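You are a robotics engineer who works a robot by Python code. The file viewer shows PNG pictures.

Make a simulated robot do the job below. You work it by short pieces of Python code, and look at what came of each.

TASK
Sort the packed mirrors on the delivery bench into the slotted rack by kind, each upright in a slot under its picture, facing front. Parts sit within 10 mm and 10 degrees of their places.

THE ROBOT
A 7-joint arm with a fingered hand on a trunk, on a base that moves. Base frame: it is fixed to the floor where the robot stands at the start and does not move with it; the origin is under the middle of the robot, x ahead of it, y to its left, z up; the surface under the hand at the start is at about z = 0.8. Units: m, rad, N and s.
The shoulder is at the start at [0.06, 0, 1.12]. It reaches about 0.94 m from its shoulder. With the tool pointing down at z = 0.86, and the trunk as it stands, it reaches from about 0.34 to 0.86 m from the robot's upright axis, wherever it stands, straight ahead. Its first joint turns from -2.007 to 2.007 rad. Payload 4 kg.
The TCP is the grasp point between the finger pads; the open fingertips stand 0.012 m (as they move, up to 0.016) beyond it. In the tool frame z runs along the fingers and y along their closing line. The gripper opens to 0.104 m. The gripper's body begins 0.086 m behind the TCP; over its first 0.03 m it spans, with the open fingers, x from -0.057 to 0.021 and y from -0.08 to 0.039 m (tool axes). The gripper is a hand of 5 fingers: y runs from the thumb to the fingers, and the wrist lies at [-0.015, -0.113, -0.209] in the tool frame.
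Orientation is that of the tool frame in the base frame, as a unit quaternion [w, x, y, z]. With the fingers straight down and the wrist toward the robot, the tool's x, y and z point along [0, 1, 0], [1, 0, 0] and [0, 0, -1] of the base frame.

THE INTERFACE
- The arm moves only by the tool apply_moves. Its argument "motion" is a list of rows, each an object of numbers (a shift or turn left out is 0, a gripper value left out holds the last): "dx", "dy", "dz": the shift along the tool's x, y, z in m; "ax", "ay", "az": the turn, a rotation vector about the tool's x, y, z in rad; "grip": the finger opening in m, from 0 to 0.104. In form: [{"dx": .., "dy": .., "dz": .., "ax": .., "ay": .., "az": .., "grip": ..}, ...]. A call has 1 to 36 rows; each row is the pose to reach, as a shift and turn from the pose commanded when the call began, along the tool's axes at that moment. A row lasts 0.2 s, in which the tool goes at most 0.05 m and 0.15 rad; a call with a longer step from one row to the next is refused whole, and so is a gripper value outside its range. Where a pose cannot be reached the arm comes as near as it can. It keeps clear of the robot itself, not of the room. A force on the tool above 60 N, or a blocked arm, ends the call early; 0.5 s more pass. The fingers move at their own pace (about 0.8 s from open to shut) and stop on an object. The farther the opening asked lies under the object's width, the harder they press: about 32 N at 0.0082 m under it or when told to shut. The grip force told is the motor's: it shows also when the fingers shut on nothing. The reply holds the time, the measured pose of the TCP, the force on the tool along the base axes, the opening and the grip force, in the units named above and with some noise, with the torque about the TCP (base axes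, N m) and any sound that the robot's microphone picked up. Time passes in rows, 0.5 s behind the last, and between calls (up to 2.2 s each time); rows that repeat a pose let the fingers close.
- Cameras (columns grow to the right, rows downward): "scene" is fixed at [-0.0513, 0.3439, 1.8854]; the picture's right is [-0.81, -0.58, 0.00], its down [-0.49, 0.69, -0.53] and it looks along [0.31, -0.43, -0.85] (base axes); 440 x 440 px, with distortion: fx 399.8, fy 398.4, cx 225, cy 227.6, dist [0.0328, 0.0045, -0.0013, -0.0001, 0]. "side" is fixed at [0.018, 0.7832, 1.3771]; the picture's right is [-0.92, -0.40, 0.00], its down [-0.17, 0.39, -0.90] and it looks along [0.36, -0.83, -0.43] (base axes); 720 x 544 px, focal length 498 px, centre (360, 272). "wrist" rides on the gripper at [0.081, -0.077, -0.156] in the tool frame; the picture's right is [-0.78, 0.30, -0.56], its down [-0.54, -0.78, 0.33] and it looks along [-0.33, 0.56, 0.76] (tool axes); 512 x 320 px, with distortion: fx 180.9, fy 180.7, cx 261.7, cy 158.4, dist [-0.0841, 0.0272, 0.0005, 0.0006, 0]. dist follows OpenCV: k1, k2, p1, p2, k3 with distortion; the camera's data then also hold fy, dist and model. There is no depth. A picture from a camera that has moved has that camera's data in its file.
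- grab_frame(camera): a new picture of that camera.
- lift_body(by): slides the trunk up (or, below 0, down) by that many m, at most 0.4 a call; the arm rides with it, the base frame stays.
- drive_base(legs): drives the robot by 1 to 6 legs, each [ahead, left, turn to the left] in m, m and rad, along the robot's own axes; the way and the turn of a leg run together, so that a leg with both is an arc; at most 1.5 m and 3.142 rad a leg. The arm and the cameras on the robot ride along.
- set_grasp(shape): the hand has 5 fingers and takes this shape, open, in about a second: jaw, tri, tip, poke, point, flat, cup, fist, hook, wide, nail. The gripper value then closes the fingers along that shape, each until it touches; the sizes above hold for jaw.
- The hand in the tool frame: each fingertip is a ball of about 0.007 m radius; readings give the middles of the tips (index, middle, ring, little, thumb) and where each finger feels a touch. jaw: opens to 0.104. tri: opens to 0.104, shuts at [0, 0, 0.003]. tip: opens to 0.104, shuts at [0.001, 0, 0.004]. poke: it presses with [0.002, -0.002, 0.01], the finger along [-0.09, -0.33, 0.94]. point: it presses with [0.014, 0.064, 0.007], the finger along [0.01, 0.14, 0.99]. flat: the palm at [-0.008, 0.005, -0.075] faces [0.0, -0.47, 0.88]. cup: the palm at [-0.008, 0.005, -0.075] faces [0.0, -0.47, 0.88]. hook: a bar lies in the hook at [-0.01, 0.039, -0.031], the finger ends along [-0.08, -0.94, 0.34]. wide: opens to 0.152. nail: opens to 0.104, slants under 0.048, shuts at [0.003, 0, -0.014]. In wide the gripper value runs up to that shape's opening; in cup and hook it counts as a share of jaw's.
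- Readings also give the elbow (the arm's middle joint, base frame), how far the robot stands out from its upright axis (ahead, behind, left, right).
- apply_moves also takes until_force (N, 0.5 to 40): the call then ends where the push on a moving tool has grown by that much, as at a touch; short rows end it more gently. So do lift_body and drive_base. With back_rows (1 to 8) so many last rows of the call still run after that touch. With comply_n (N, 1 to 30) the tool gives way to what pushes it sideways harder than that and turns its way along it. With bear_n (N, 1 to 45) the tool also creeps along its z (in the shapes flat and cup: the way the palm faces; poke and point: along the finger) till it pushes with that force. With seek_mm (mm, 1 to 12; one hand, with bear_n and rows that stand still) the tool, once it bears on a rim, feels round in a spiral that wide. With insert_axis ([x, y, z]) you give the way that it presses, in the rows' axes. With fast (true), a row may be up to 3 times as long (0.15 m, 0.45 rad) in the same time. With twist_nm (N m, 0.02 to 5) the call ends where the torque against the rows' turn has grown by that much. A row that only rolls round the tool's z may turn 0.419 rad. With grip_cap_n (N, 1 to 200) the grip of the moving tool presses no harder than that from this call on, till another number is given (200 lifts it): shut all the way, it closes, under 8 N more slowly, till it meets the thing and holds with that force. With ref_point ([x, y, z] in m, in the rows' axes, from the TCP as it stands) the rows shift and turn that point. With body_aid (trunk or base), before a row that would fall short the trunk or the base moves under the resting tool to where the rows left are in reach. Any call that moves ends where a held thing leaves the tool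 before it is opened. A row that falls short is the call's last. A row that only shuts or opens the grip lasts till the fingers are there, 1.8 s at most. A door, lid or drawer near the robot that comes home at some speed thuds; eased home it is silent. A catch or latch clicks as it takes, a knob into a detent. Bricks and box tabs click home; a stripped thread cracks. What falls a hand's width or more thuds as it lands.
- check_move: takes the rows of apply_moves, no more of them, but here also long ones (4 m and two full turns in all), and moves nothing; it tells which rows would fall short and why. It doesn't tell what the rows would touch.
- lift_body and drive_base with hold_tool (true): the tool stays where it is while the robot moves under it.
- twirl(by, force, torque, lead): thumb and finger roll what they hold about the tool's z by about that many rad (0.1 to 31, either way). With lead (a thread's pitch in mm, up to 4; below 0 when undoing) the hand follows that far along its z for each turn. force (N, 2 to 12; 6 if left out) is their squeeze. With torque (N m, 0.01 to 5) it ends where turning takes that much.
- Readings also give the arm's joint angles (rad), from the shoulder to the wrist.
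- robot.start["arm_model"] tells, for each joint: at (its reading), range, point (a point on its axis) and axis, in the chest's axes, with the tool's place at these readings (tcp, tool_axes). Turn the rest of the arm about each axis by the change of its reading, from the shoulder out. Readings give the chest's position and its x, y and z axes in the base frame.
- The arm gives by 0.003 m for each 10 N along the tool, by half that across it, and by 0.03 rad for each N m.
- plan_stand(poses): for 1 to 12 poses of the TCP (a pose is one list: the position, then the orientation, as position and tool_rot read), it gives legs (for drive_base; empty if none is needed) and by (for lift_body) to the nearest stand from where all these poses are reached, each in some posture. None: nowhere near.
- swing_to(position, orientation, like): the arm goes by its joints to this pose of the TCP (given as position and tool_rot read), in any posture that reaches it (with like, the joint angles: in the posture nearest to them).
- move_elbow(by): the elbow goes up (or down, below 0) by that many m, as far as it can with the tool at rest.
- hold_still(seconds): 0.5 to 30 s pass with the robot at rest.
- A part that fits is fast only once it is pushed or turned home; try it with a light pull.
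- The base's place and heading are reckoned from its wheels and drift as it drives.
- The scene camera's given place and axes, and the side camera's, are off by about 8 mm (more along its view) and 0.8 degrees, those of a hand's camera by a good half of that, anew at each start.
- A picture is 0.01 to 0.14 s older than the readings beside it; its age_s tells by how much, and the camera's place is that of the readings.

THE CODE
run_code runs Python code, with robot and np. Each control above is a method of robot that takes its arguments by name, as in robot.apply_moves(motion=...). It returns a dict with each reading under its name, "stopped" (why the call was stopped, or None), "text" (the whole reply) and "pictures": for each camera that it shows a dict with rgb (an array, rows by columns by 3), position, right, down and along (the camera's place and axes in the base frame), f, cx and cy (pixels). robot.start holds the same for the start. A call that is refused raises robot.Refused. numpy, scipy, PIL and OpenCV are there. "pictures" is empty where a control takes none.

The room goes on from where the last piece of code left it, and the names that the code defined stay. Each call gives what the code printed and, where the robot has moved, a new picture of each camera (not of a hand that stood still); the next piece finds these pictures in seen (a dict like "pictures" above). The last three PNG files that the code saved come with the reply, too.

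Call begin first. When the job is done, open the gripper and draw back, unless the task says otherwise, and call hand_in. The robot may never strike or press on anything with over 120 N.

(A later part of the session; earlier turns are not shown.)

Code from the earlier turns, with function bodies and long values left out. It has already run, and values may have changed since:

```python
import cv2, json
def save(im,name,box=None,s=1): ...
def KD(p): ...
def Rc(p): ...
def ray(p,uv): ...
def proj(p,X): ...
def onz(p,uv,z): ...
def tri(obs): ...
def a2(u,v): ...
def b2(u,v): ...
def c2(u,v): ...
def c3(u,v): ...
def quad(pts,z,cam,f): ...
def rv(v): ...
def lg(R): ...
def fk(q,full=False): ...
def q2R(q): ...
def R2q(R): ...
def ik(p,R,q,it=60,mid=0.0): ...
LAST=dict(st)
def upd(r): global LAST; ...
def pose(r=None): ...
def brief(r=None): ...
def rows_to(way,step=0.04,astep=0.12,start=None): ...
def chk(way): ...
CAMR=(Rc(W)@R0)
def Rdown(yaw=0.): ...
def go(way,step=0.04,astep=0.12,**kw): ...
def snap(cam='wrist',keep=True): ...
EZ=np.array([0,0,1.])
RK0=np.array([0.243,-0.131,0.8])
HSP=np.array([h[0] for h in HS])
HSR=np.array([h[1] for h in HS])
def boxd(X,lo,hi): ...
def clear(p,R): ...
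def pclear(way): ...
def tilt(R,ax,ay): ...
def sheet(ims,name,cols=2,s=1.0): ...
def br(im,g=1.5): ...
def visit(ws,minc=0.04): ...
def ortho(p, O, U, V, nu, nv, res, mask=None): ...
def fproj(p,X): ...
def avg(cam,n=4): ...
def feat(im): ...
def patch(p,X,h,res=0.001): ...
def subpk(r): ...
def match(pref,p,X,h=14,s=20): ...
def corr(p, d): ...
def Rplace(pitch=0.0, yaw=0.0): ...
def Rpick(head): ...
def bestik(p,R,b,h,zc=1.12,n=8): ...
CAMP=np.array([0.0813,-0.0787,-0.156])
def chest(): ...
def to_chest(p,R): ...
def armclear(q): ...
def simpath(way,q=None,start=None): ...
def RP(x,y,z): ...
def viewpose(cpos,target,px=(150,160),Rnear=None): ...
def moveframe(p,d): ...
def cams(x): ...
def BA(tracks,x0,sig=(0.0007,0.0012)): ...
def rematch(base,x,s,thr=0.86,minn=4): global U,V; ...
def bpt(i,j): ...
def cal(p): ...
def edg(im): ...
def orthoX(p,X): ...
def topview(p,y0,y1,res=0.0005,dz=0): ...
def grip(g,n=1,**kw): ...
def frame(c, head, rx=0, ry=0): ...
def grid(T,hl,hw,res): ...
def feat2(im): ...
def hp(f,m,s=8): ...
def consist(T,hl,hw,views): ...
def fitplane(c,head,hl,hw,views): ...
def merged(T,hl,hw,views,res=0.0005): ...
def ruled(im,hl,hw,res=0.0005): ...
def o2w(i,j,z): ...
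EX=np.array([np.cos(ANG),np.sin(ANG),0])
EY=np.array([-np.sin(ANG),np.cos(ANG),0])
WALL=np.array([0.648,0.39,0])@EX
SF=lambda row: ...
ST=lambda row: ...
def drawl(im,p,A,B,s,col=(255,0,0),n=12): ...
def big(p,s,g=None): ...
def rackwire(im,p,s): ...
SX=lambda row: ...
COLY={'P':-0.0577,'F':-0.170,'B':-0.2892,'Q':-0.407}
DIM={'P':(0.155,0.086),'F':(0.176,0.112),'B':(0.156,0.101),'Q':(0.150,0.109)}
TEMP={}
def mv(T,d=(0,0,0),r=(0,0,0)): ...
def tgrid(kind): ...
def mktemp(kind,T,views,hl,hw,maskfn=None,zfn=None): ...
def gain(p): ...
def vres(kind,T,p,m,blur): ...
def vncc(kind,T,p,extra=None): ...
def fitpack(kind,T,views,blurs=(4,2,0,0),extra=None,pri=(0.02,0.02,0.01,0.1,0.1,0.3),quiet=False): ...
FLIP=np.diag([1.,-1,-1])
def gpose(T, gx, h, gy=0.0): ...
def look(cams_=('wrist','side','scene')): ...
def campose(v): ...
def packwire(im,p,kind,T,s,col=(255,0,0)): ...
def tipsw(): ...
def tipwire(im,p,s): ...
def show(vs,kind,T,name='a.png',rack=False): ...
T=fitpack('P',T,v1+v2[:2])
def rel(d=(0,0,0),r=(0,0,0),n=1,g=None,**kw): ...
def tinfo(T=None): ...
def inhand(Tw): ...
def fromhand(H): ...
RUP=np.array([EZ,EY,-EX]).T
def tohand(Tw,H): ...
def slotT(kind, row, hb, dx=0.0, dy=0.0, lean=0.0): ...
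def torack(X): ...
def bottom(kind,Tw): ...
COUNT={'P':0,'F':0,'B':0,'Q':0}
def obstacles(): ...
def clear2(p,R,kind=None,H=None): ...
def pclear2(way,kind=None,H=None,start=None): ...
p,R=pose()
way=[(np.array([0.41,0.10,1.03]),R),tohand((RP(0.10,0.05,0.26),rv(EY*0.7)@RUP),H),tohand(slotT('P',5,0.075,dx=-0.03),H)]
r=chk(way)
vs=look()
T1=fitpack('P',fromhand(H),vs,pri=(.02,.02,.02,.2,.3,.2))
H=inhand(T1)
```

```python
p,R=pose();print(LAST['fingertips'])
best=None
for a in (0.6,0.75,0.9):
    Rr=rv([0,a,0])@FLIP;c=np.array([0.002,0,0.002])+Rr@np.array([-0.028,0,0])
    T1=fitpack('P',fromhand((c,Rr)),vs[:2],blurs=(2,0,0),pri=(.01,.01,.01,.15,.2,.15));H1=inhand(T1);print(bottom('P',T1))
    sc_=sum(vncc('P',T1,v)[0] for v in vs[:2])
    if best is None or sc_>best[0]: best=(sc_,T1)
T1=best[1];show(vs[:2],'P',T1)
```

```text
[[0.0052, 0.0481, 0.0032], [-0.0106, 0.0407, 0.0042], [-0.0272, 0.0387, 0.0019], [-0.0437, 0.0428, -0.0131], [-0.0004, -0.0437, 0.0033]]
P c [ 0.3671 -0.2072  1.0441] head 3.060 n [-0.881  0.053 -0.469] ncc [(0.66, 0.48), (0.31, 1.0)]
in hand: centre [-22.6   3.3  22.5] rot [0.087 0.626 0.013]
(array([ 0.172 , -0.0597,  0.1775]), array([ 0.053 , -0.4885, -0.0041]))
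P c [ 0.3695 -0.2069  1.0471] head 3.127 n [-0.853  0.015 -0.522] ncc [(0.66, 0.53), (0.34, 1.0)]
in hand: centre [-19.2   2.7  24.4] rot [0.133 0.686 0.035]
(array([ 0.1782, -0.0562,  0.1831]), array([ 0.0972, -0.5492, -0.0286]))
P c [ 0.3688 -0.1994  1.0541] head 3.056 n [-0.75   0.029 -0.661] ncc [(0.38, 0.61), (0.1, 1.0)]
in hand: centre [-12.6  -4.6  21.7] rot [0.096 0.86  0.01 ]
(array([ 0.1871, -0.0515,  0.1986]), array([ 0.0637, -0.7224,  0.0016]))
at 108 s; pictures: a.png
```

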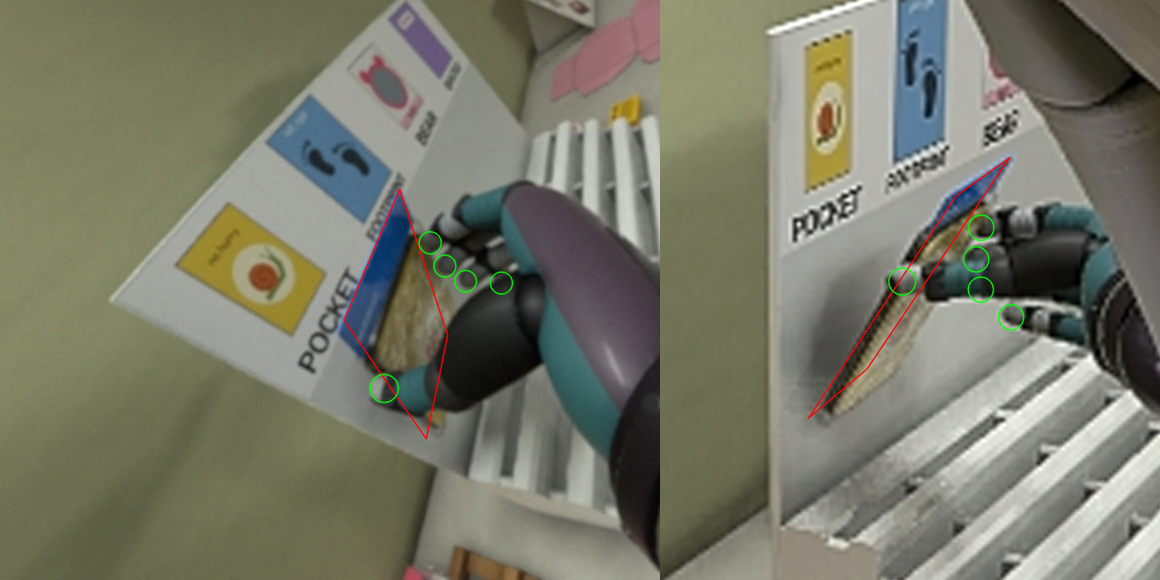

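```python
H=inhand(T1)
way=[tohand(slotT('P',5,0.07,dx=-0.03),H)]
print(pclear2(way,'P',H),simpath(way));r=chk(way)
assert 'every row is in reach' in r['text']
go(way,step=0.02,astep=0.06);upd(robot.hold_still(seconds=0.6));brief();tinfo();print(LAST['elbow'],LAST['fingertips'])
vs=look();show(vs[:2],'P',fromhand(H))
```

```text
in hand: centre [-19.2   2.7  24.4] rot [0.133 0.686 0.035]
{'board': (0.003, 0), 'rail5': (0.033, 0), 'rail4': (0.051, 0), 'rail3': (0.069, 0)} (array([-1.0674,  0.6938, -1.3442,  2.2815, -0.029 , -0.2809,  1.8523]), np.float64(5.321124687725533e-07), np.float64(0.06907705299015349), np.float64(0.2726720814163066))
every row is in reach
fingertips at the last pose, as now bent (base frame): [[0.34, -0.244, 1.07], [0.331, -0.236, 1.057], [0.32, -0.232, 1.046], [0.298, -0.232, 1.043], [0.357, -0.154, 1.059]]
t 111.5 p [0.3445, -0.1955, 1.0643] q [0.086, 0.899, -0.086, 0.422] F [0.0, -0.4, -0.9] T [0.03, -0.01, 0.01] w 0.0747 gf 14.2 stop None J [-1.061, 0.696, -1.344, 2.283, -0.038, -0.288, 1.857]
w 0.0747 gf 14.2 F [-0.18, -0.06, -0.64] touch [[0.0047, 0.0451, 0.0038], [-0.007, 0.0409, 0.0122], None, None, [0.0005, -0.0401, 0.0031]] None
[0.1287, 0.2297, 1.39] [[0.0052, 0.0481, 0.0032], [-0.0106, 0.0407, 0.0042], [-0.0272, 0.0387, 0.0019], [-0.0437, 0.0428, -0.0131], [-0.0004, -0.0437, 0.0033]]
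at 112 s; pictures: scene, wrist, side, a.png
```

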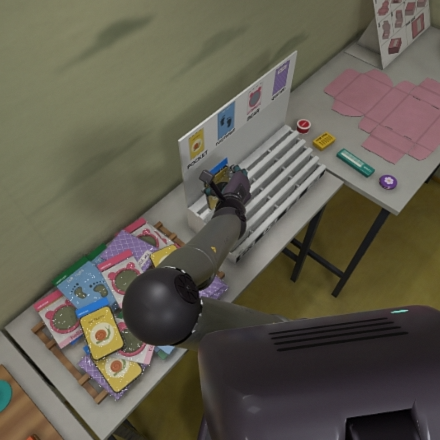

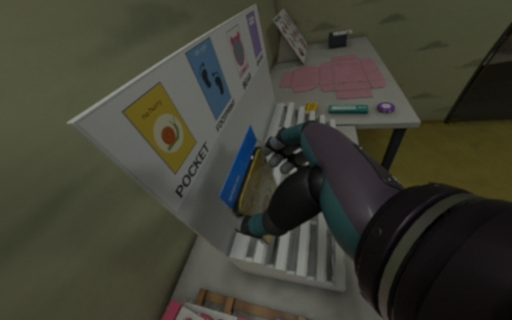

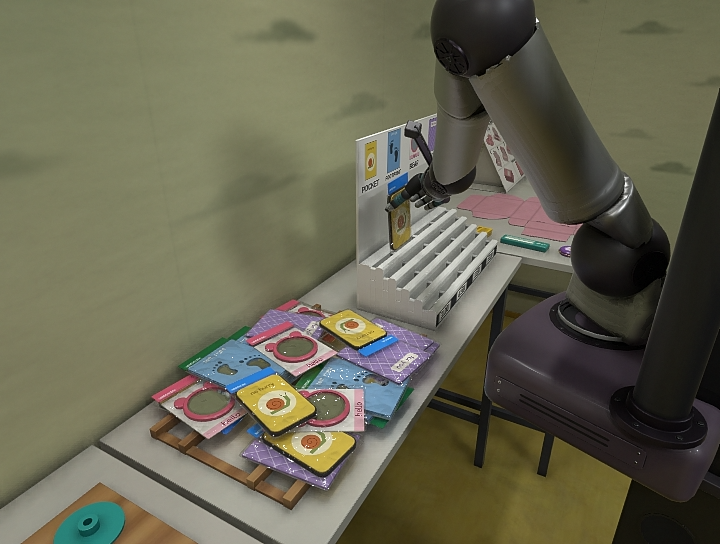

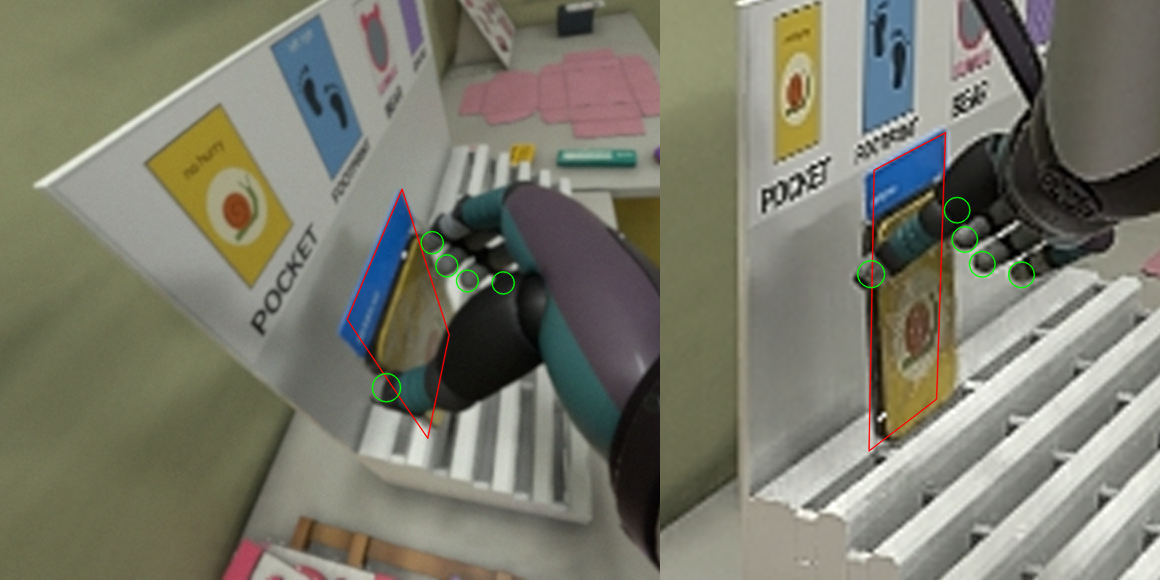

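```python
def capsules():
    p,R=pose();ft=np.array(LAST['fingertips']);C_=[]
    for i in range(4):
        t=ft[i];base=np.array([0.006-0.016*i,0.035,-0.068-0.004*i]);mid=(t+base)/2+np.array([0,0.010,0.003])
        C_+=[(t,mid,0.009,0.011),(mid,base,0.011,0.015),(base,np.array([-0.015,-0.03,-0.12]),0.017,0.032)]
    t=ft[4];base=np.array([-0.002,-0.025,-0.085]);mid=t*0.6+base*0.4+np.array([0,-0.003,0])
    C_+=[(t,mid,0.009,0.012),(mid,base,0.013,0.02),(np.array([-0.015,-0.04,-0.12]),np.array([-0.015,-0.113,-0.209]),0.038,0.045)]
    out=[(p+R@a,p+R@b,r1,r2) for a,b,r1,r2 in C_]
    c,A=chest();pts=fk(np.array(LAST['joint angles']),True)[2]@A.T+c
    arm=[(pts[1],pts[3],0.06,0.06),(pts[3],pts[5],0.055,0.047),(p+R@np.array([0,-0.085,-0.17]),p+R@np.array([0.095,-0.079,-0.16]),0.012,0.02)]
    return out,arm
def addmask(p):
    hand,arm=capsules();m=np.ones(p['rgb'].shape[:2],np.uint8)
    if p['cam']=='wrist':
        cv2.fillPoly(m,[np.array([(298,122),(315,116),(345,132),(385,160),(405,182),(440,178),(512,192),(512,320),(368,320),(350,265),(322,215),(318,170),(298,155)])],0)
        caps=[c for i,c in enumerate(hand) if (i<12 and i%3<2) or i in(12,13)]
    else: caps=hand+arm
    for a,b,r1,r2 in caps:
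        uv,z=fproj(p,np.linspace(a,b,14))
        for u,zz,r in zip(uv,z,np.linspace(r1,r2,14)):
            if zz>0.03 and np.abs(u).max()<3000: cv2.circle(m,tuple(np.round(u).astype(int)),int(np.ceil(p['f']*r/zz)),0,-1)
    p['mask']=m;return p
def look(cams_=('wrist','side','scene'),n=2):
    return [addmask(cal(avg(c,n))) for c in cams_]
vs=look()
T1=fitpack('P',fromhand(H),vs,blurs=(3,1.5,0,0),pri=(.01,.01,.01,.15,.2,.15));H=inhand(T1);print(bottom('P',T1))
vv=[dict(v,rgb=(v['rgb']*(0.5+0.5*v['mask'][...,None])).astype(np.uint8)) for v in vs]
show(vv,'P',T1)
```

```text
P c [ 0.3457 -0.1985  1.0352] head 0.572 n [-0.987  0.153  0.056] ncc [(0.61, 0.56), (0.78, 0.77), (0.73, 0.25)]
in hand: centre [-21.5   0.3  19.9] rot [0.087 0.633 0.002]
(array([ 0.1094, -0.0589,  0.1577]), array([-0.035 ,  0.0566,  0.0483]))
at 112 s; pictures: a.png
```

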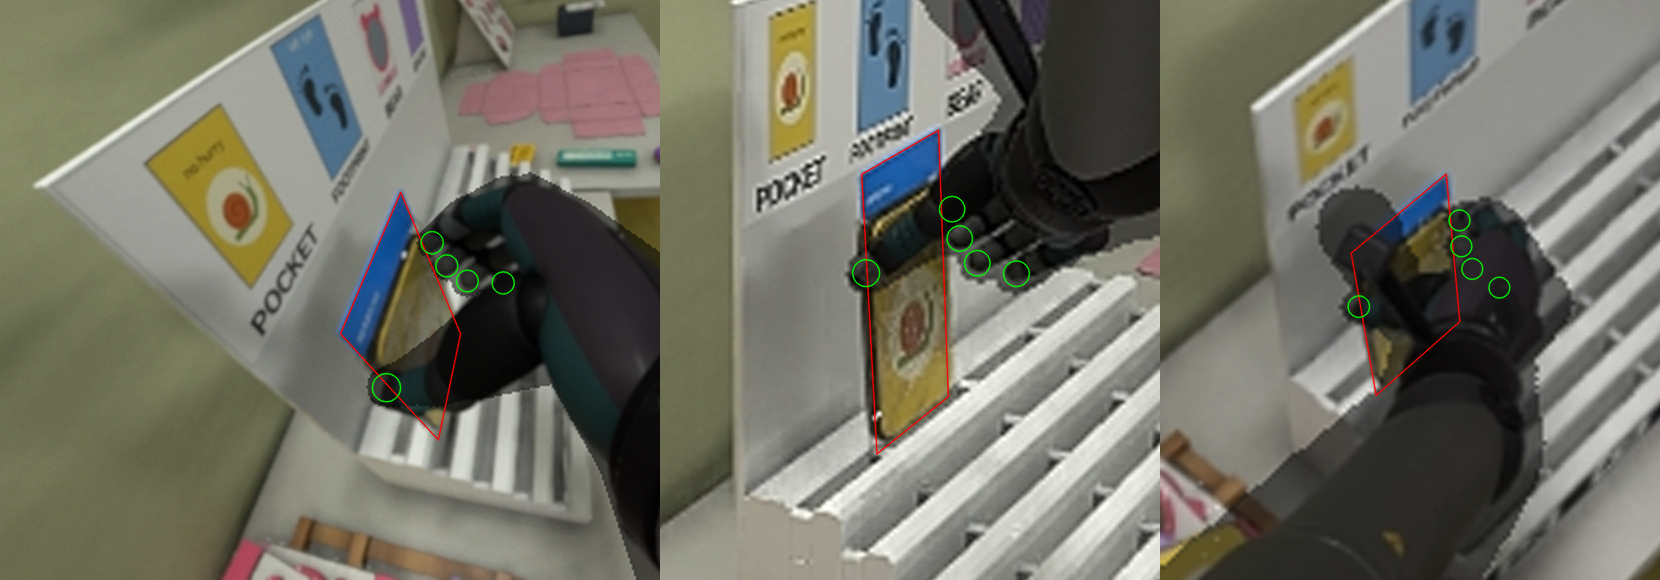

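```python
way=[tohand(slotT('P',5,0.055),H),tohand(slotT('P',5,0.038),H)]
print(pclear2(way,'P',H))
go(way,step=0.015,astep=0.05);upd(robot.hold_still(seconds=0.6));tinfo()
vs=look()
T1=fitpack('P',fromhand(H),vs,blurs=(1.5,0,0),pri=(.005,.005,.005,.05,.1,.05));H=inhand(T1);print(bottom('P',T1),SX(5),COLY['P'],ST(5))
show(vs[:2],'P',T1,rack=True)
```

```text
{'rail5': (0.001, 1), 'rail4': (0.019, 1), 'board': (0.025, 1), 'rail3': (0.037, 1)}
w 0.0749 gf 13.7 F [-0.07, 0.08, -0.68] touch [[0.0059, 0.0452, 0.004], [-0.0065, 0.0406, 0.0116], None, None, [0.0008, -0.0401, 0.0039]] None
P c [ 0.3806 -0.203   1.0035] head -1.678 n [-0.993  0.118  0.   ] ncc [(0.51, 0.54), (0.76, 0.77), (0.64, 0.28)]
in hand: centre [-21.3  -1.5  17. ] rot [0.088 0.627 0.019]
(array([ 0.1491, -0.054 ,  0.126 ]), array([-0.0017,  0.0002, -0.0183])) 0.1493 -0.0577 0.12
at 114 s; pictures: scene, wrist, side, a.png
```

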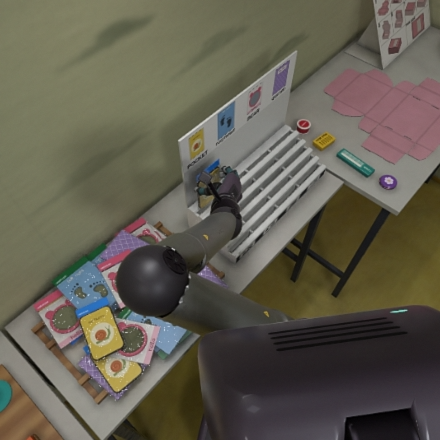

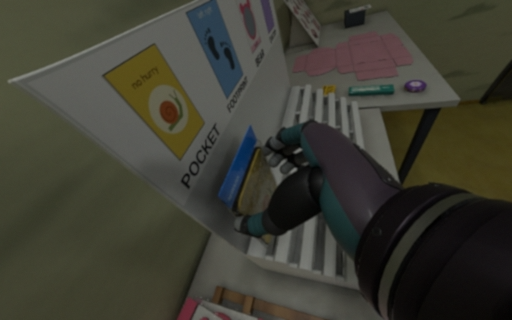

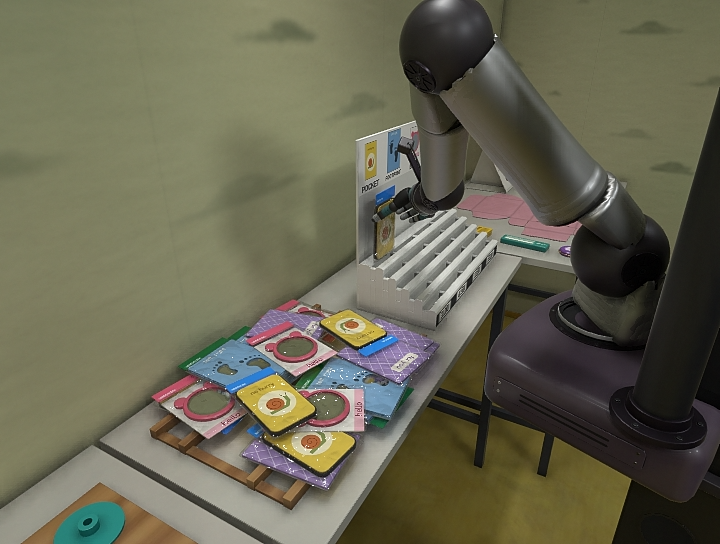

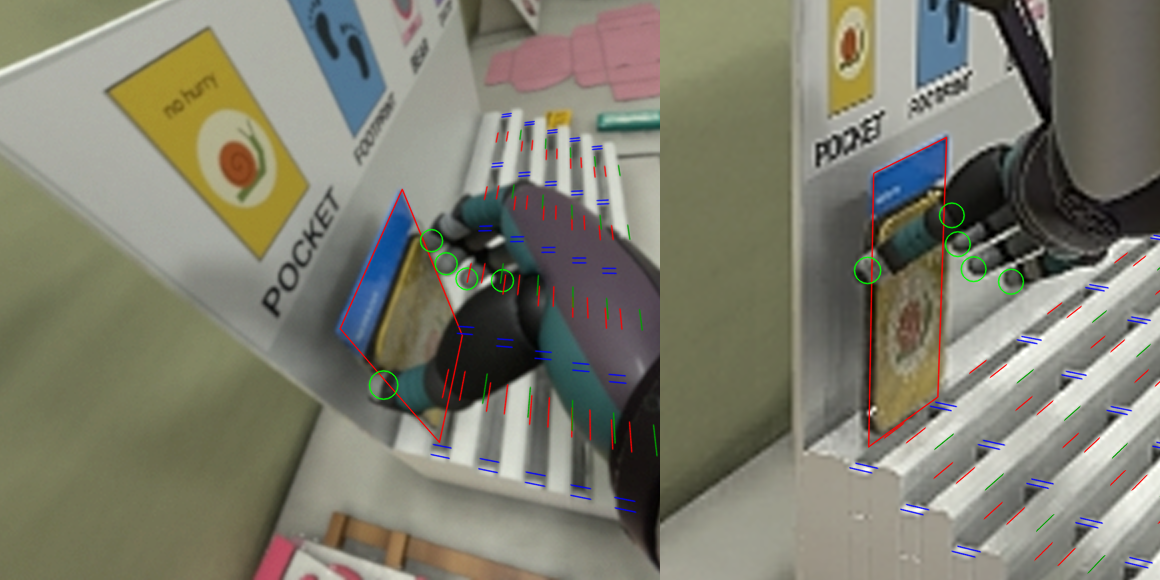

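```python
def wmove(d,step=0.002,**kw):
    p,R=pose();return go([(p+np.array(d),R)],step=step,**kw)
wmove(-EY*0.002)
z0=pose()[0][2]
r=wmove(-EZ*0.040,step=0.002,until_force=2.5);print(r['stopped'],z0-pose()[0][2]);upd(robot.hold_still(seconds=0.6));tinfo()
vs=look()
print(bottom('P',fromhand(H)))
show(vs[:2],'P',fromhand(H))
```

```text
stopped in row 9: the force on the tool changed by as much as was asked; the commanded pose now lies on the row's line, as far along as the tool got 0.010299999999999976
w 0.0725 gf 9.8 F [-0.09, -0.06, -0.68] touch [[0.0051, 0.0457, 0.0029], [-0.0073, 0.0408, 0.0121], None, None, [0.0005, -0.0408, 0.0033]] None
(array([ 0.1488, -0.0563,  0.1168]), array([ 0.0001,  0.0002, -0.0174]))
at 117 s; pictures: scene, wrist, side, a.png
```

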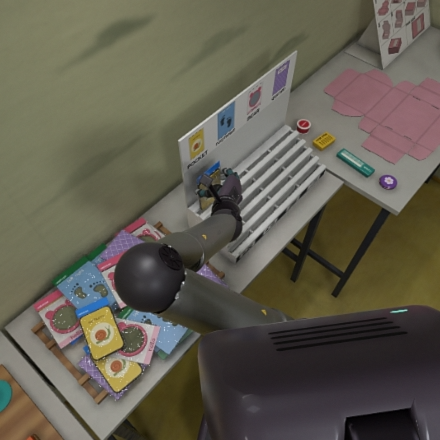

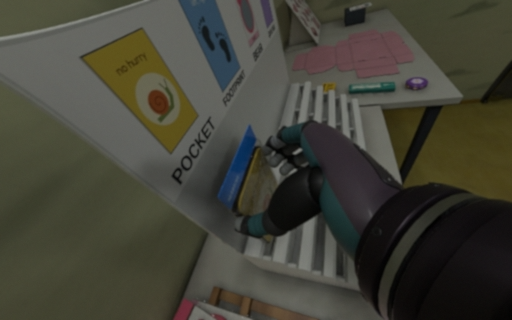

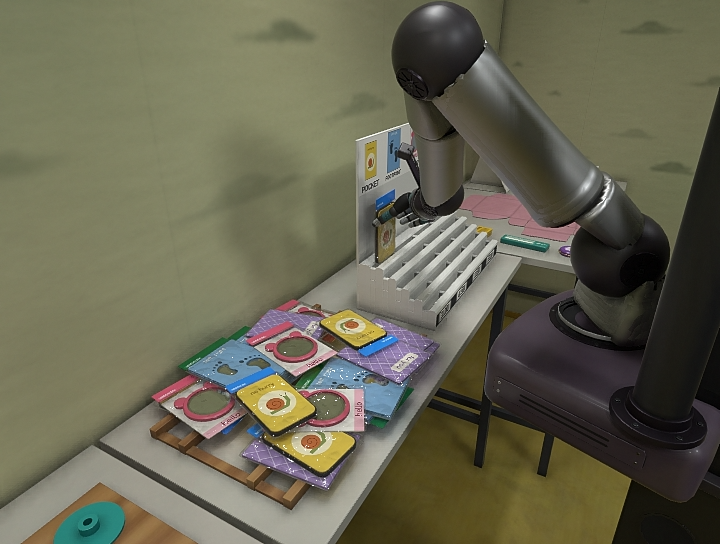

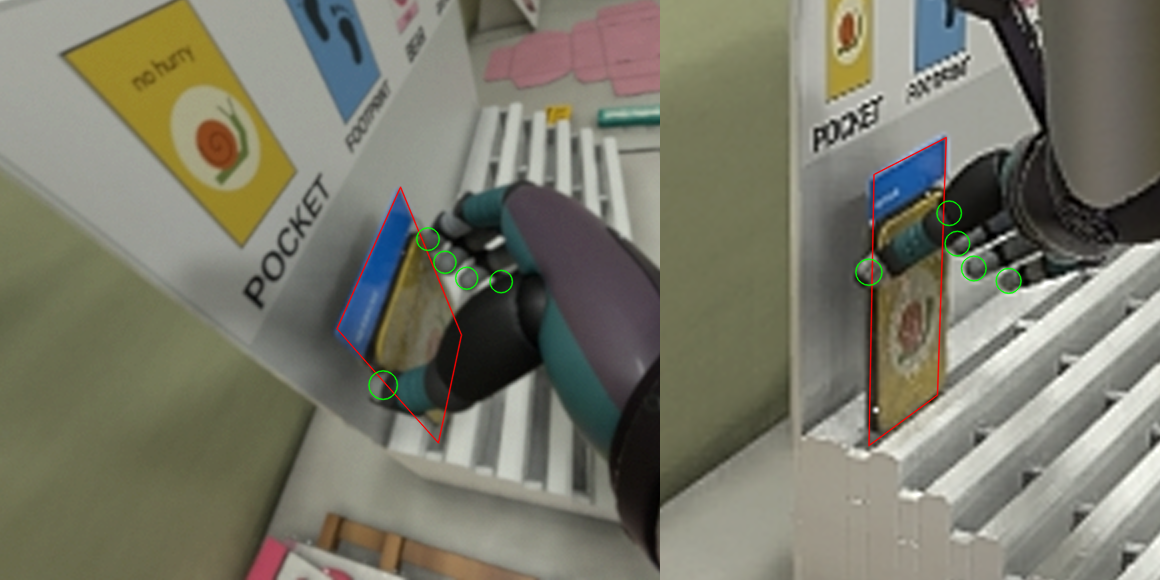

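```python
T1=fitpack('P',fromhand(H),vs,blurs=(1.5,0,0),pri=(.005,.005,.005,.05,.1,.05));H=inhand(T1);print(bottom('P',T1))
def ft(n=3):
    F=[];Tq=[]
    for i in range(n):
        r=upd(robot.hold_still(seconds=0.5));F.append(r['mean force']);Tq.append(r['ft_torque'])
    B=np.array([EX,EY,EZ]);return B@np.mean(F,0),B@np.mean(Tq,0)
F0,T0=ft(5);print(F0,T0)
def wrel(d,r=(0,0,0),n=1,**kw):
    R=pose()[1];return rel(R.T@np.array(d,float),R.T@np.array(r,float),n,**kw)
for i in range(8):
    wrel(-EZ*0.001);F,Tq=ft(1);print(i,(F-F0).round(2),bottom('P',fromhand(H))[0],LAST['grip_force'])
    if F[2]-F0[2]>1.5: break
F,Tq=ft(6);print(F-F0,Tq-T0);tinfo()
```

```text
P c [ 0.3794 -0.2051  0.994 ] head 1.263 n [-0.993  0.12   0.003] ncc [(0.53, 0.53), (0.76, 0.77), (0.67, 0.26)]
in hand: centre [-22.   -1.5  16.6] rot [ 0.075  0.626 -0.01 ]
(array([ 0.1479, -0.0588,  0.1165]), array([-0.0037,  0.0027,  0.014 ]))
[-0.1105 -0.0533 -0.326 ] [-0.005   0.0256 -0.004 ]
0 [-0.01  0.55  1.15] [ 0.1476 -0.0591  0.1145] 11.6
1 [0.39 0.2  2.92] [ 0.1472 -0.0593  0.1135] 10.1
[0.0929 0.2173 2.4543] [-0.1031 -0.0198  0.0073]
w 0.0723 gf 9.8 F [0.11, 0.17, 1.41] touch [[0.0074, 0.0457, 0.0038], None, None, None, [0.0021, -0.0404, 0.0027]] None
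at 125 s; pictures: scene, wrist, side
```

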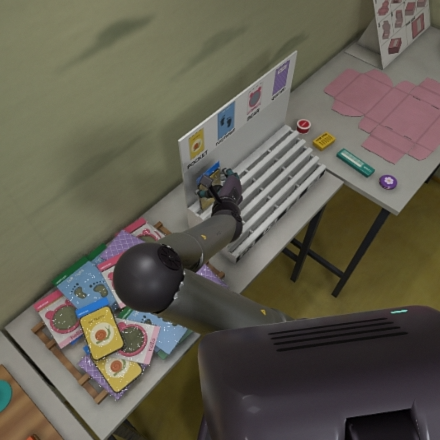

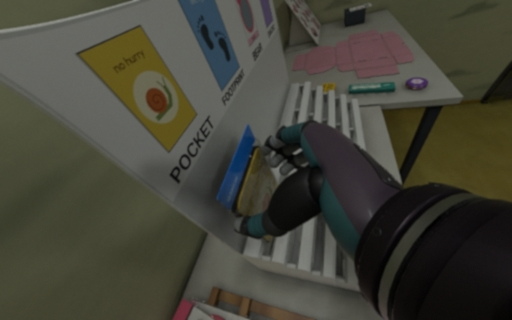

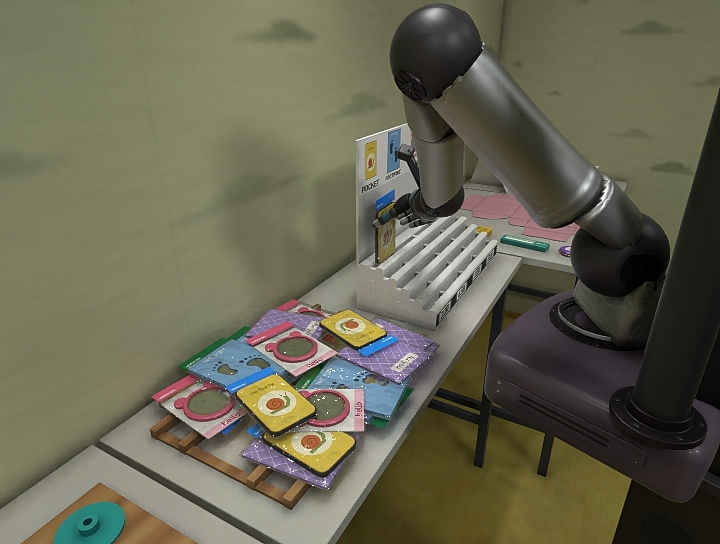

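```python
wrel(EZ*0.003);wrel(EY*0.003)
def sink(n,step=0.002,thr=1.2):
    for i in range(n):
        wrel(-EZ*step);F,Tq=ft(1);b=bottom(KIND,fromhand(H))[0]
        print(i,(F-F0).round(2),b,LAST['grip_force'])
        if F[2]-F0[2]>thr:
            F,Tq=ft(4);print('contact',(F-F0).round(2),(Tq-T0).round(3));return True
    return False
KIND='P'
sink(18);tinfo()
vs=look();show(vs[:2],'P',fromhand(H))
```

```text
0 [-0.05  0.14  0.2 ] [ 0.1483 -0.0574  0.1151] 13.1
1 [0.03 1.28 1.6 ] [ 0.1475 -0.0572  0.1133] 6.3
contact [ 0.31  1.03 -0.14] [ 0.107 -0.036  0.029]
w 0.0715 gf 5.5 F [0.88, 1.41, -0.94] touch [[0.0062, 0.0459, 0.003], None, None, None, [0.0005, -0.0409, 0.0029]] None
at 131 s; pictures: scene, wrist, side, a.png
```

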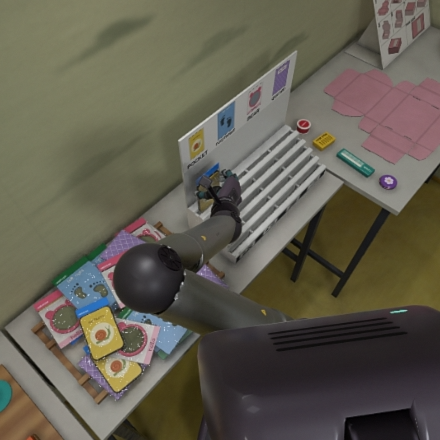

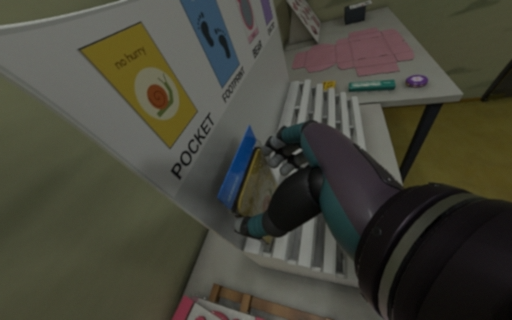

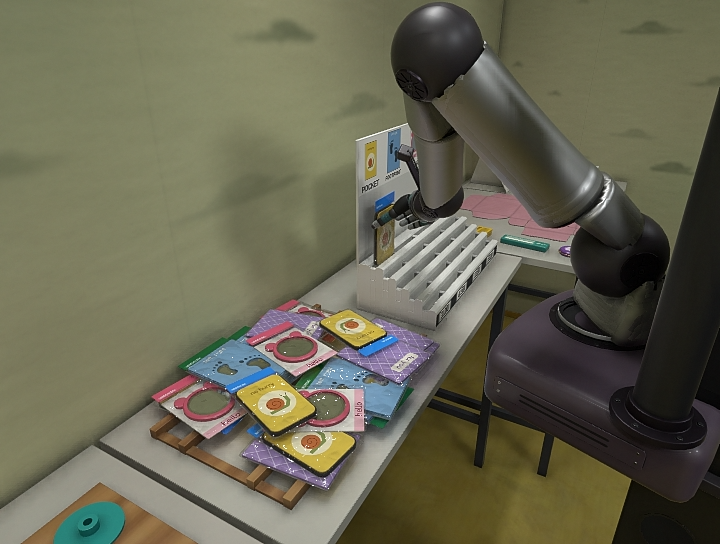

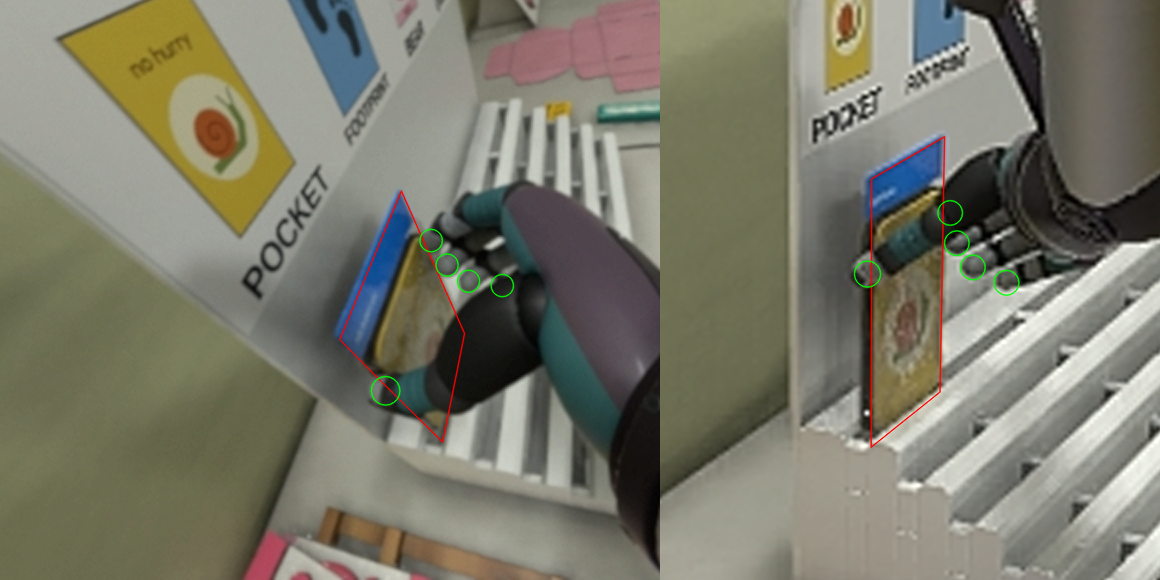

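```python
wrel(EY*0.0015)
sink(16,thr=1.5);tinfo()
vs=look();show(vs[:2],'P',fromhand(H))
```

```text
0 [ 0.34 -0.16  0.06] [ 0.1484 -0.0534  0.111 ] 8.1
1 [-0.21 -0.33 -0.33] [ 0.1459 -0.054   0.1083] 7.7
2 [ 0.26  0.   -0.44] [ 0.1464 -0.0536  0.1067] 2.6
3 [ 0.39  0.28 -0.65] [ 0.1478 -0.0553  0.1054] 6.6
4 [ 0.16 -0.07 -0.73] [ 0.1474 -0.0547  0.1018] 14.1
5 [ 0.07  0.61 -0.06] [ 0.148  -0.0548  0.1006] 7.2
6 [ 0.08  0.34 -0.41] [ 0.1488 -0.0549  0.0983] 3.6
7 [ 0.25  0.29 -0.15] [ 0.1467 -0.0543  0.0961] 5.5
8 [ 0.07  0.13 -0.15] [ 0.1477 -0.0532  0.0944] 9.7
9 [ 0.1  -0.03  0.17] [ 0.1467 -0.0542  0.0926] 12.7
10 [ 0.48 -0.05 -0.34] [ 0.1476 -0.054   0.0902] 9.2
11 [0.3  0.18 0.32] [ 0.1471 -0.0538  0.0882] 8.2
12 [-0.26 -1.04  2.75] [ 0.1476 -0.0537  0.0871] 2.6
contact [ 0.04 -0.06  2.67] [ 0.104 -0.029 -0.001]
w 0.0733 gf 11.4 F [0.04, 0.0, 2.28] touch [[0.0061, 0.0443, 0.004], None, None, None, [0.001, -0.0419, 0.0031]] None
at 150 s; pictures: scene, wrist, side, a.png
```

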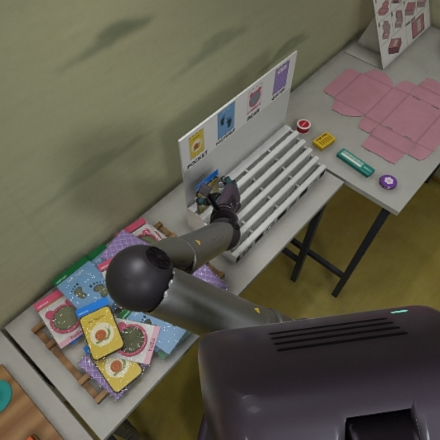

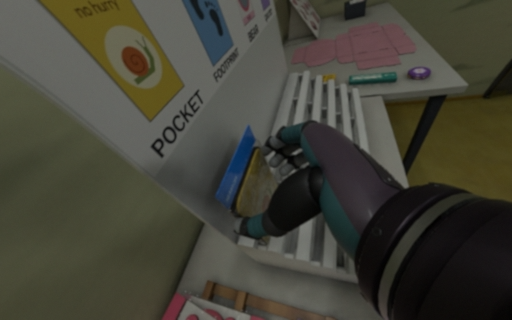

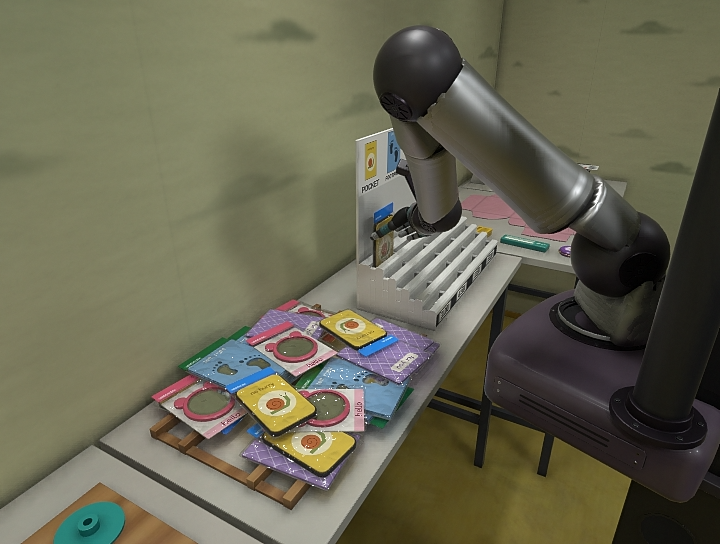

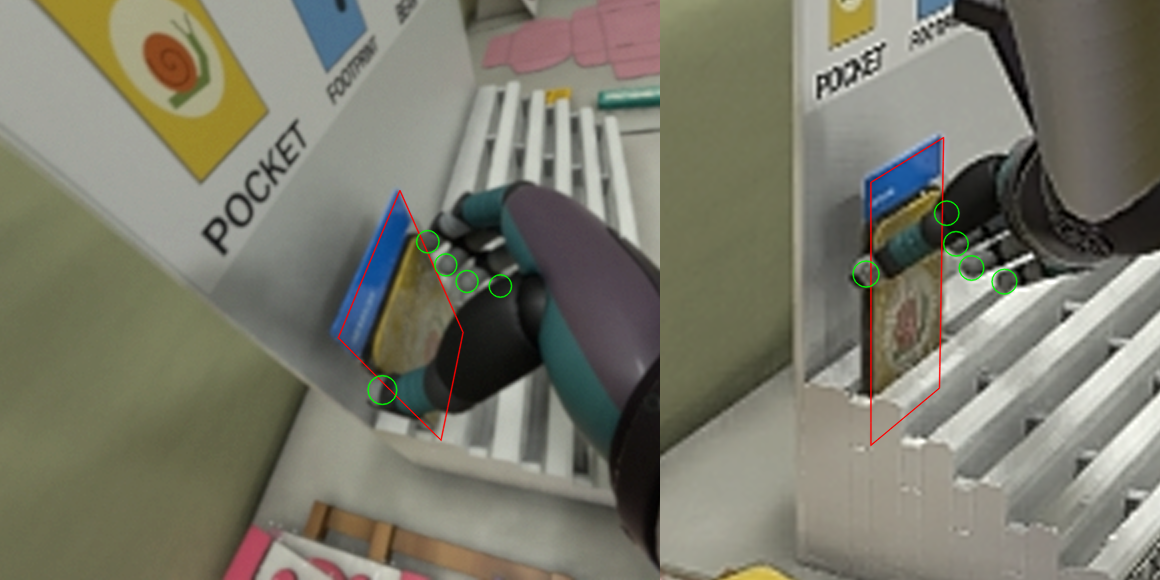

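```python
wrel(EZ*0.0007)
grip(0.100);upd(robot.hold_still(seconds=0.5));tinfo();print(LAST['fingertips'])
wrel(-EX*0.05+EZ*0.015,n=5);upd(robot.hold_still(seconds=0.6));tinfo()
COUNT['P']=1
vs=look()
T1=fitpack('P',slotT('P',5,0),vs,blurs=(3,1.5,0,0),pri=(.005,.005,.005,.05,.2,.05),extra=TEMP['P']['pts'][...,0]>-0.035);print(bottom('P',T1))
show(vs[:2],'P',T1)
```

```text
w 0.0955 gf 0.0 F [0.21, 0.19, 0.03] touch None None
[[0.0062, 0.0547, 0.0038], [-0.0109, 0.0571, 0.0037], [-0.0271, 0.0579, 0.0003], [-0.0432, 0.0563, -0.0194], [-0.0004, -0.0575, 0.0019]]
w 0.0955 gf 0.0 F [-0.18, 0.48, 0.09] touch None None
P c [ 0.3818 -0.2026  0.9632] head -0.839 n [-0.991  0.131  0.013] ncc [(0.79, 0.71), (0.74, 0.68), (0.78, 0.49)]
(array([ 0.1492, -0.0541,  0.0857]), array([-0.0143,  0.0132, -0.0114]))
at 159 s; pictures: scene, wrist, side, a.png
```

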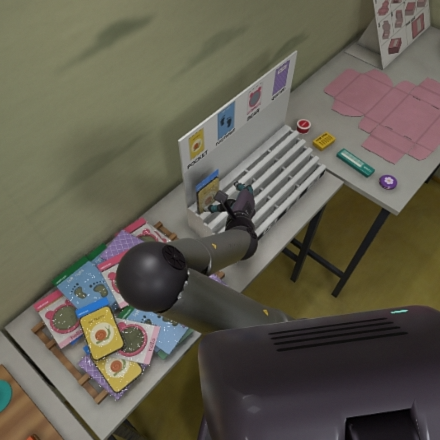

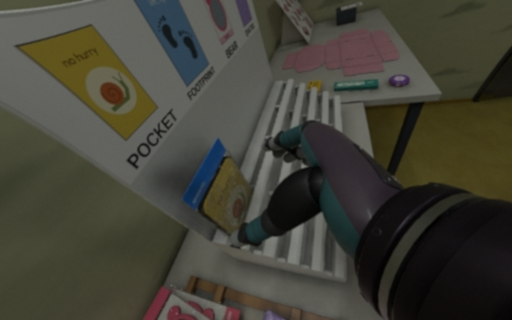

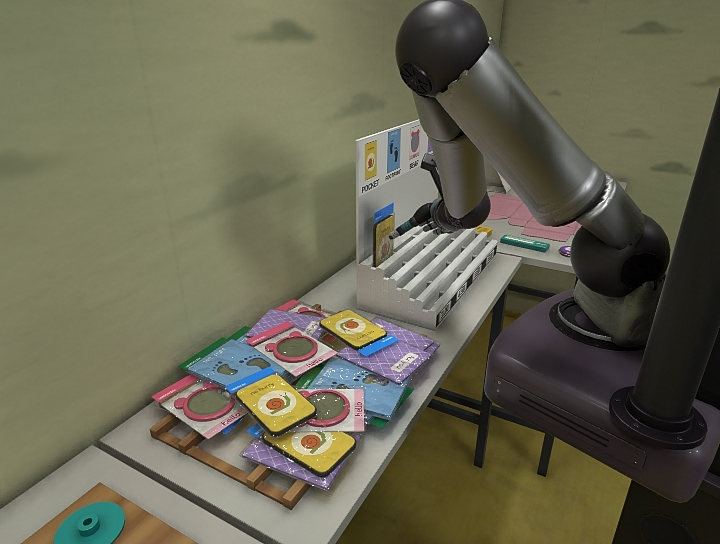

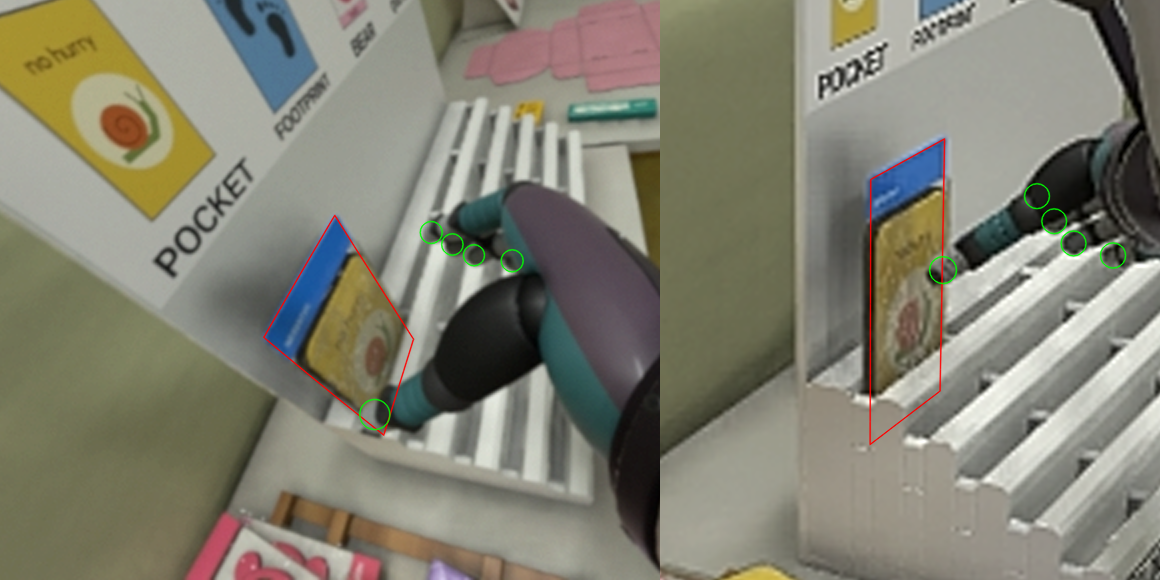

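```python
COLY['P']=-0.0555
RV=tilt(Rdown(-0.7),0.3,0.2)
def aim(target,px,dist,R=RV):
    d=np.array([(px[0]-261.7)/180.9,(px[1]-158.4)/180.7,1]);d/=np.linalg.norm(d)
    c=np.array(target)-R@CAMR.T@d*dist
    return c-R@CAMP,R
def safe_go(way,kind=None,H=None,minc=0.015,step=0.04,astep=0.12,ign=(),**kw):
    c=pclear2(way,kind,H);q,e,ac,mm=simpath(way)
    r=robot.check_move(motion=rows_to(way,0.1,0.3))
    bad=[k for k in c if c[k][0]<minc and k not in ign]
    if bad or 'every row is in reach' not in r['text'] or ac<0.01:
        print(c,q,e,ac,mm,r['text']);raise RuntimeError('path refused')
    r=go(way,step=step,astep=astep,**kw)
    if r['stopped']: brief();raise RuntimeError(r['stopped'])
    return r
def settle(s=0.5): return upd(robot.hold_still(seconds=s))
cB=o2w(700,455,0.853)
ws=[aim(cB,(150,170),0.26),aim(cB,(175,215),0.27),aim(cB,(110,130),0.25),aim(cB,(190,110),0.27)]
for w in ws: print(w[0],clear2(*w)['heap'],clear2(*w)['wall'])
p,R=pose()
way=[(p-EX*0.02+EZ*0.05,R),(np.array([0.36,0.0,1.08]),RV),ws[0]]
print(pclear2(way),simpath(way))
```

```text
[ 0.4014 -0.011   0.917 ] 0.016947106884536888 0.12119003091983979
[0.4625 0.005  0.9339] 0.0338244344626278 0.062412654969898035
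[ 0.3573 -0.0342  0.8864] -0.012 0.16226013704733086
[0.3311 0.0477 0.9123] 0.012175448882334971 0.19787013153867775
{'heap': (0.017, 2), 'P5': (0.024, 1), 'board': (0.04, 2), 'rail5': (0.046, 2)} (array([-1.9548, -0.3142, -1.837 ,  2.2685, -0.7128,  0.3343,  1.0221]), np.float64(0.13216482063018187), np.float64(0.08566405782618686), np.float64(0.0))
at 159 s; pictures: none, as the robot has not moved
```

```python
p,R=pose()
RH=tilt(Rpick(-0.3),0.0,0.0)
RH=rv(EY*-0.35)@Rpick(-0.1)   # fingers tilted toward the wall
HOME=(np.array([0.38,0.0,1.07]),RH)
print(RH[:,2])
safe_go([(p-EX*0.02+EZ*0.06,R),HOME]);brief()
r=upd(robot.move_elbow(by=0.2));brief();print(r['elbow'])
ws=[aim(cB,(150,170),0.31),aim(cB,(175,215),0.30),aim(cB,(120,150),0.30),aim(cB,(195,120),0.32)]
print(pclear2(ws),simpath(ws))
```

```text
[ 0.3406 -0.04   -0.9394]
t 161.5 p [0.3777, 0.0016, 1.0679] q [0.014, 0.983, -0.05, 0.174] F [0.0, 0.8, 0.3] T [0.02, -0.02, -0.01] w 0.0955 gf 0.1 stop None J [-1.585, 0.602, -1.396, 1.99, -0.103, 0.705, 1.777]
t 162.9 p [0.3786, 0.0001, 1.0686] q [0.012, 0.983, -0.049, 0.174] F [0.2, 0.4, -0.1] T [0.01, -0.02, 0.03] w 0.0955 gf 0.0 stop None J [-1.274, 0.302, -0.897, 1.986, -0.637, 0.829, 2.217]
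[0.017, 0.1705, 1.4532]
{'P5': (0.01, 2), 'board': (0.019, 2), 'rail5': (0.021, 2), 'rail4': (0.031, 2)} (array([-0.3054,  0.2384, -0.0855,  2.21  ,  0.0101,  0.3014,  0.5735]), np.float64(8.915558785001511e-05), np.float64(0.07835910242741606), np.float64(0.4428809750637459))
at 163 s; pictures: scene, wrist, side
```

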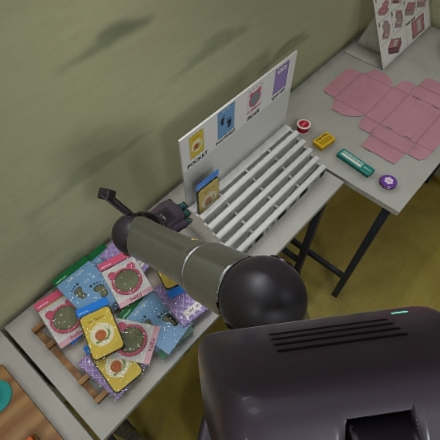

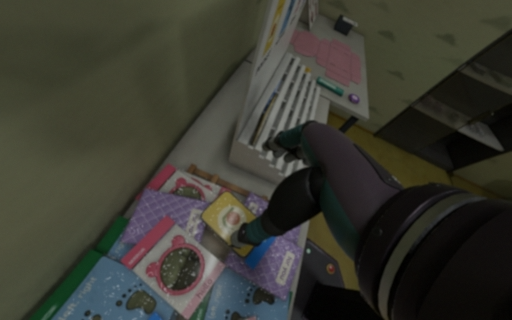

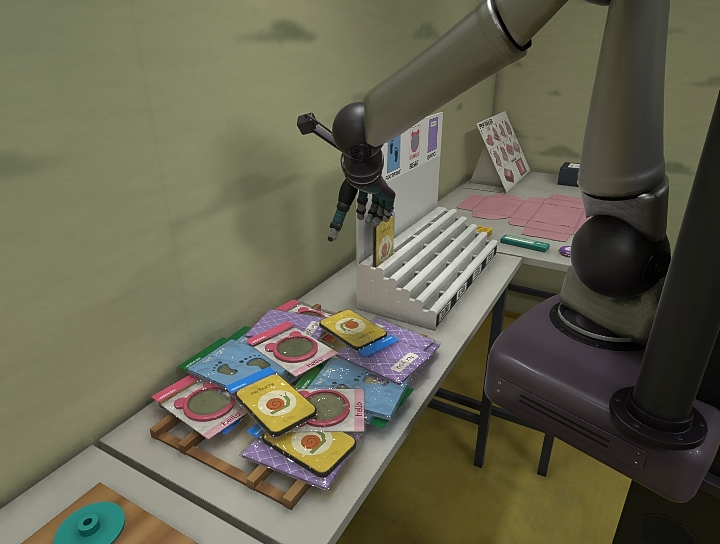

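```python
def survey(c,specs=(((150,170),0.31),((175,215),0.30),((195,120),0.32)),R=RV):
    out=[]
    for px,d in specs:
        w=aim(c,px,d,R)
        try: safe_go([w],minc=0.02)
        except RuntimeError as e:
            if 'refused' not in str(e): raise
            print('skip');continue
        settle();out+=look(['wrist'])
    return out
SV=survey(cB);SV+=look(['side','scene'],3)
Tb,d=fitplane(cB,-0.38,0.07,0.045,SV);print(Tb[0],d)
sheet([ruled(merged(Tb,0.1,0.07,vv_,0.0004),0.1,0.07,0.0004) for vv_ in (SV[:3],SV[3:4],SV[1:2])],'a.png',3,1.2)
```

```text
[0.4557 0.1021 0.8504] [-0.0026 -0.0275 -0.0074]
at 169 s; pictures: scene, wrist, side, a.png
```

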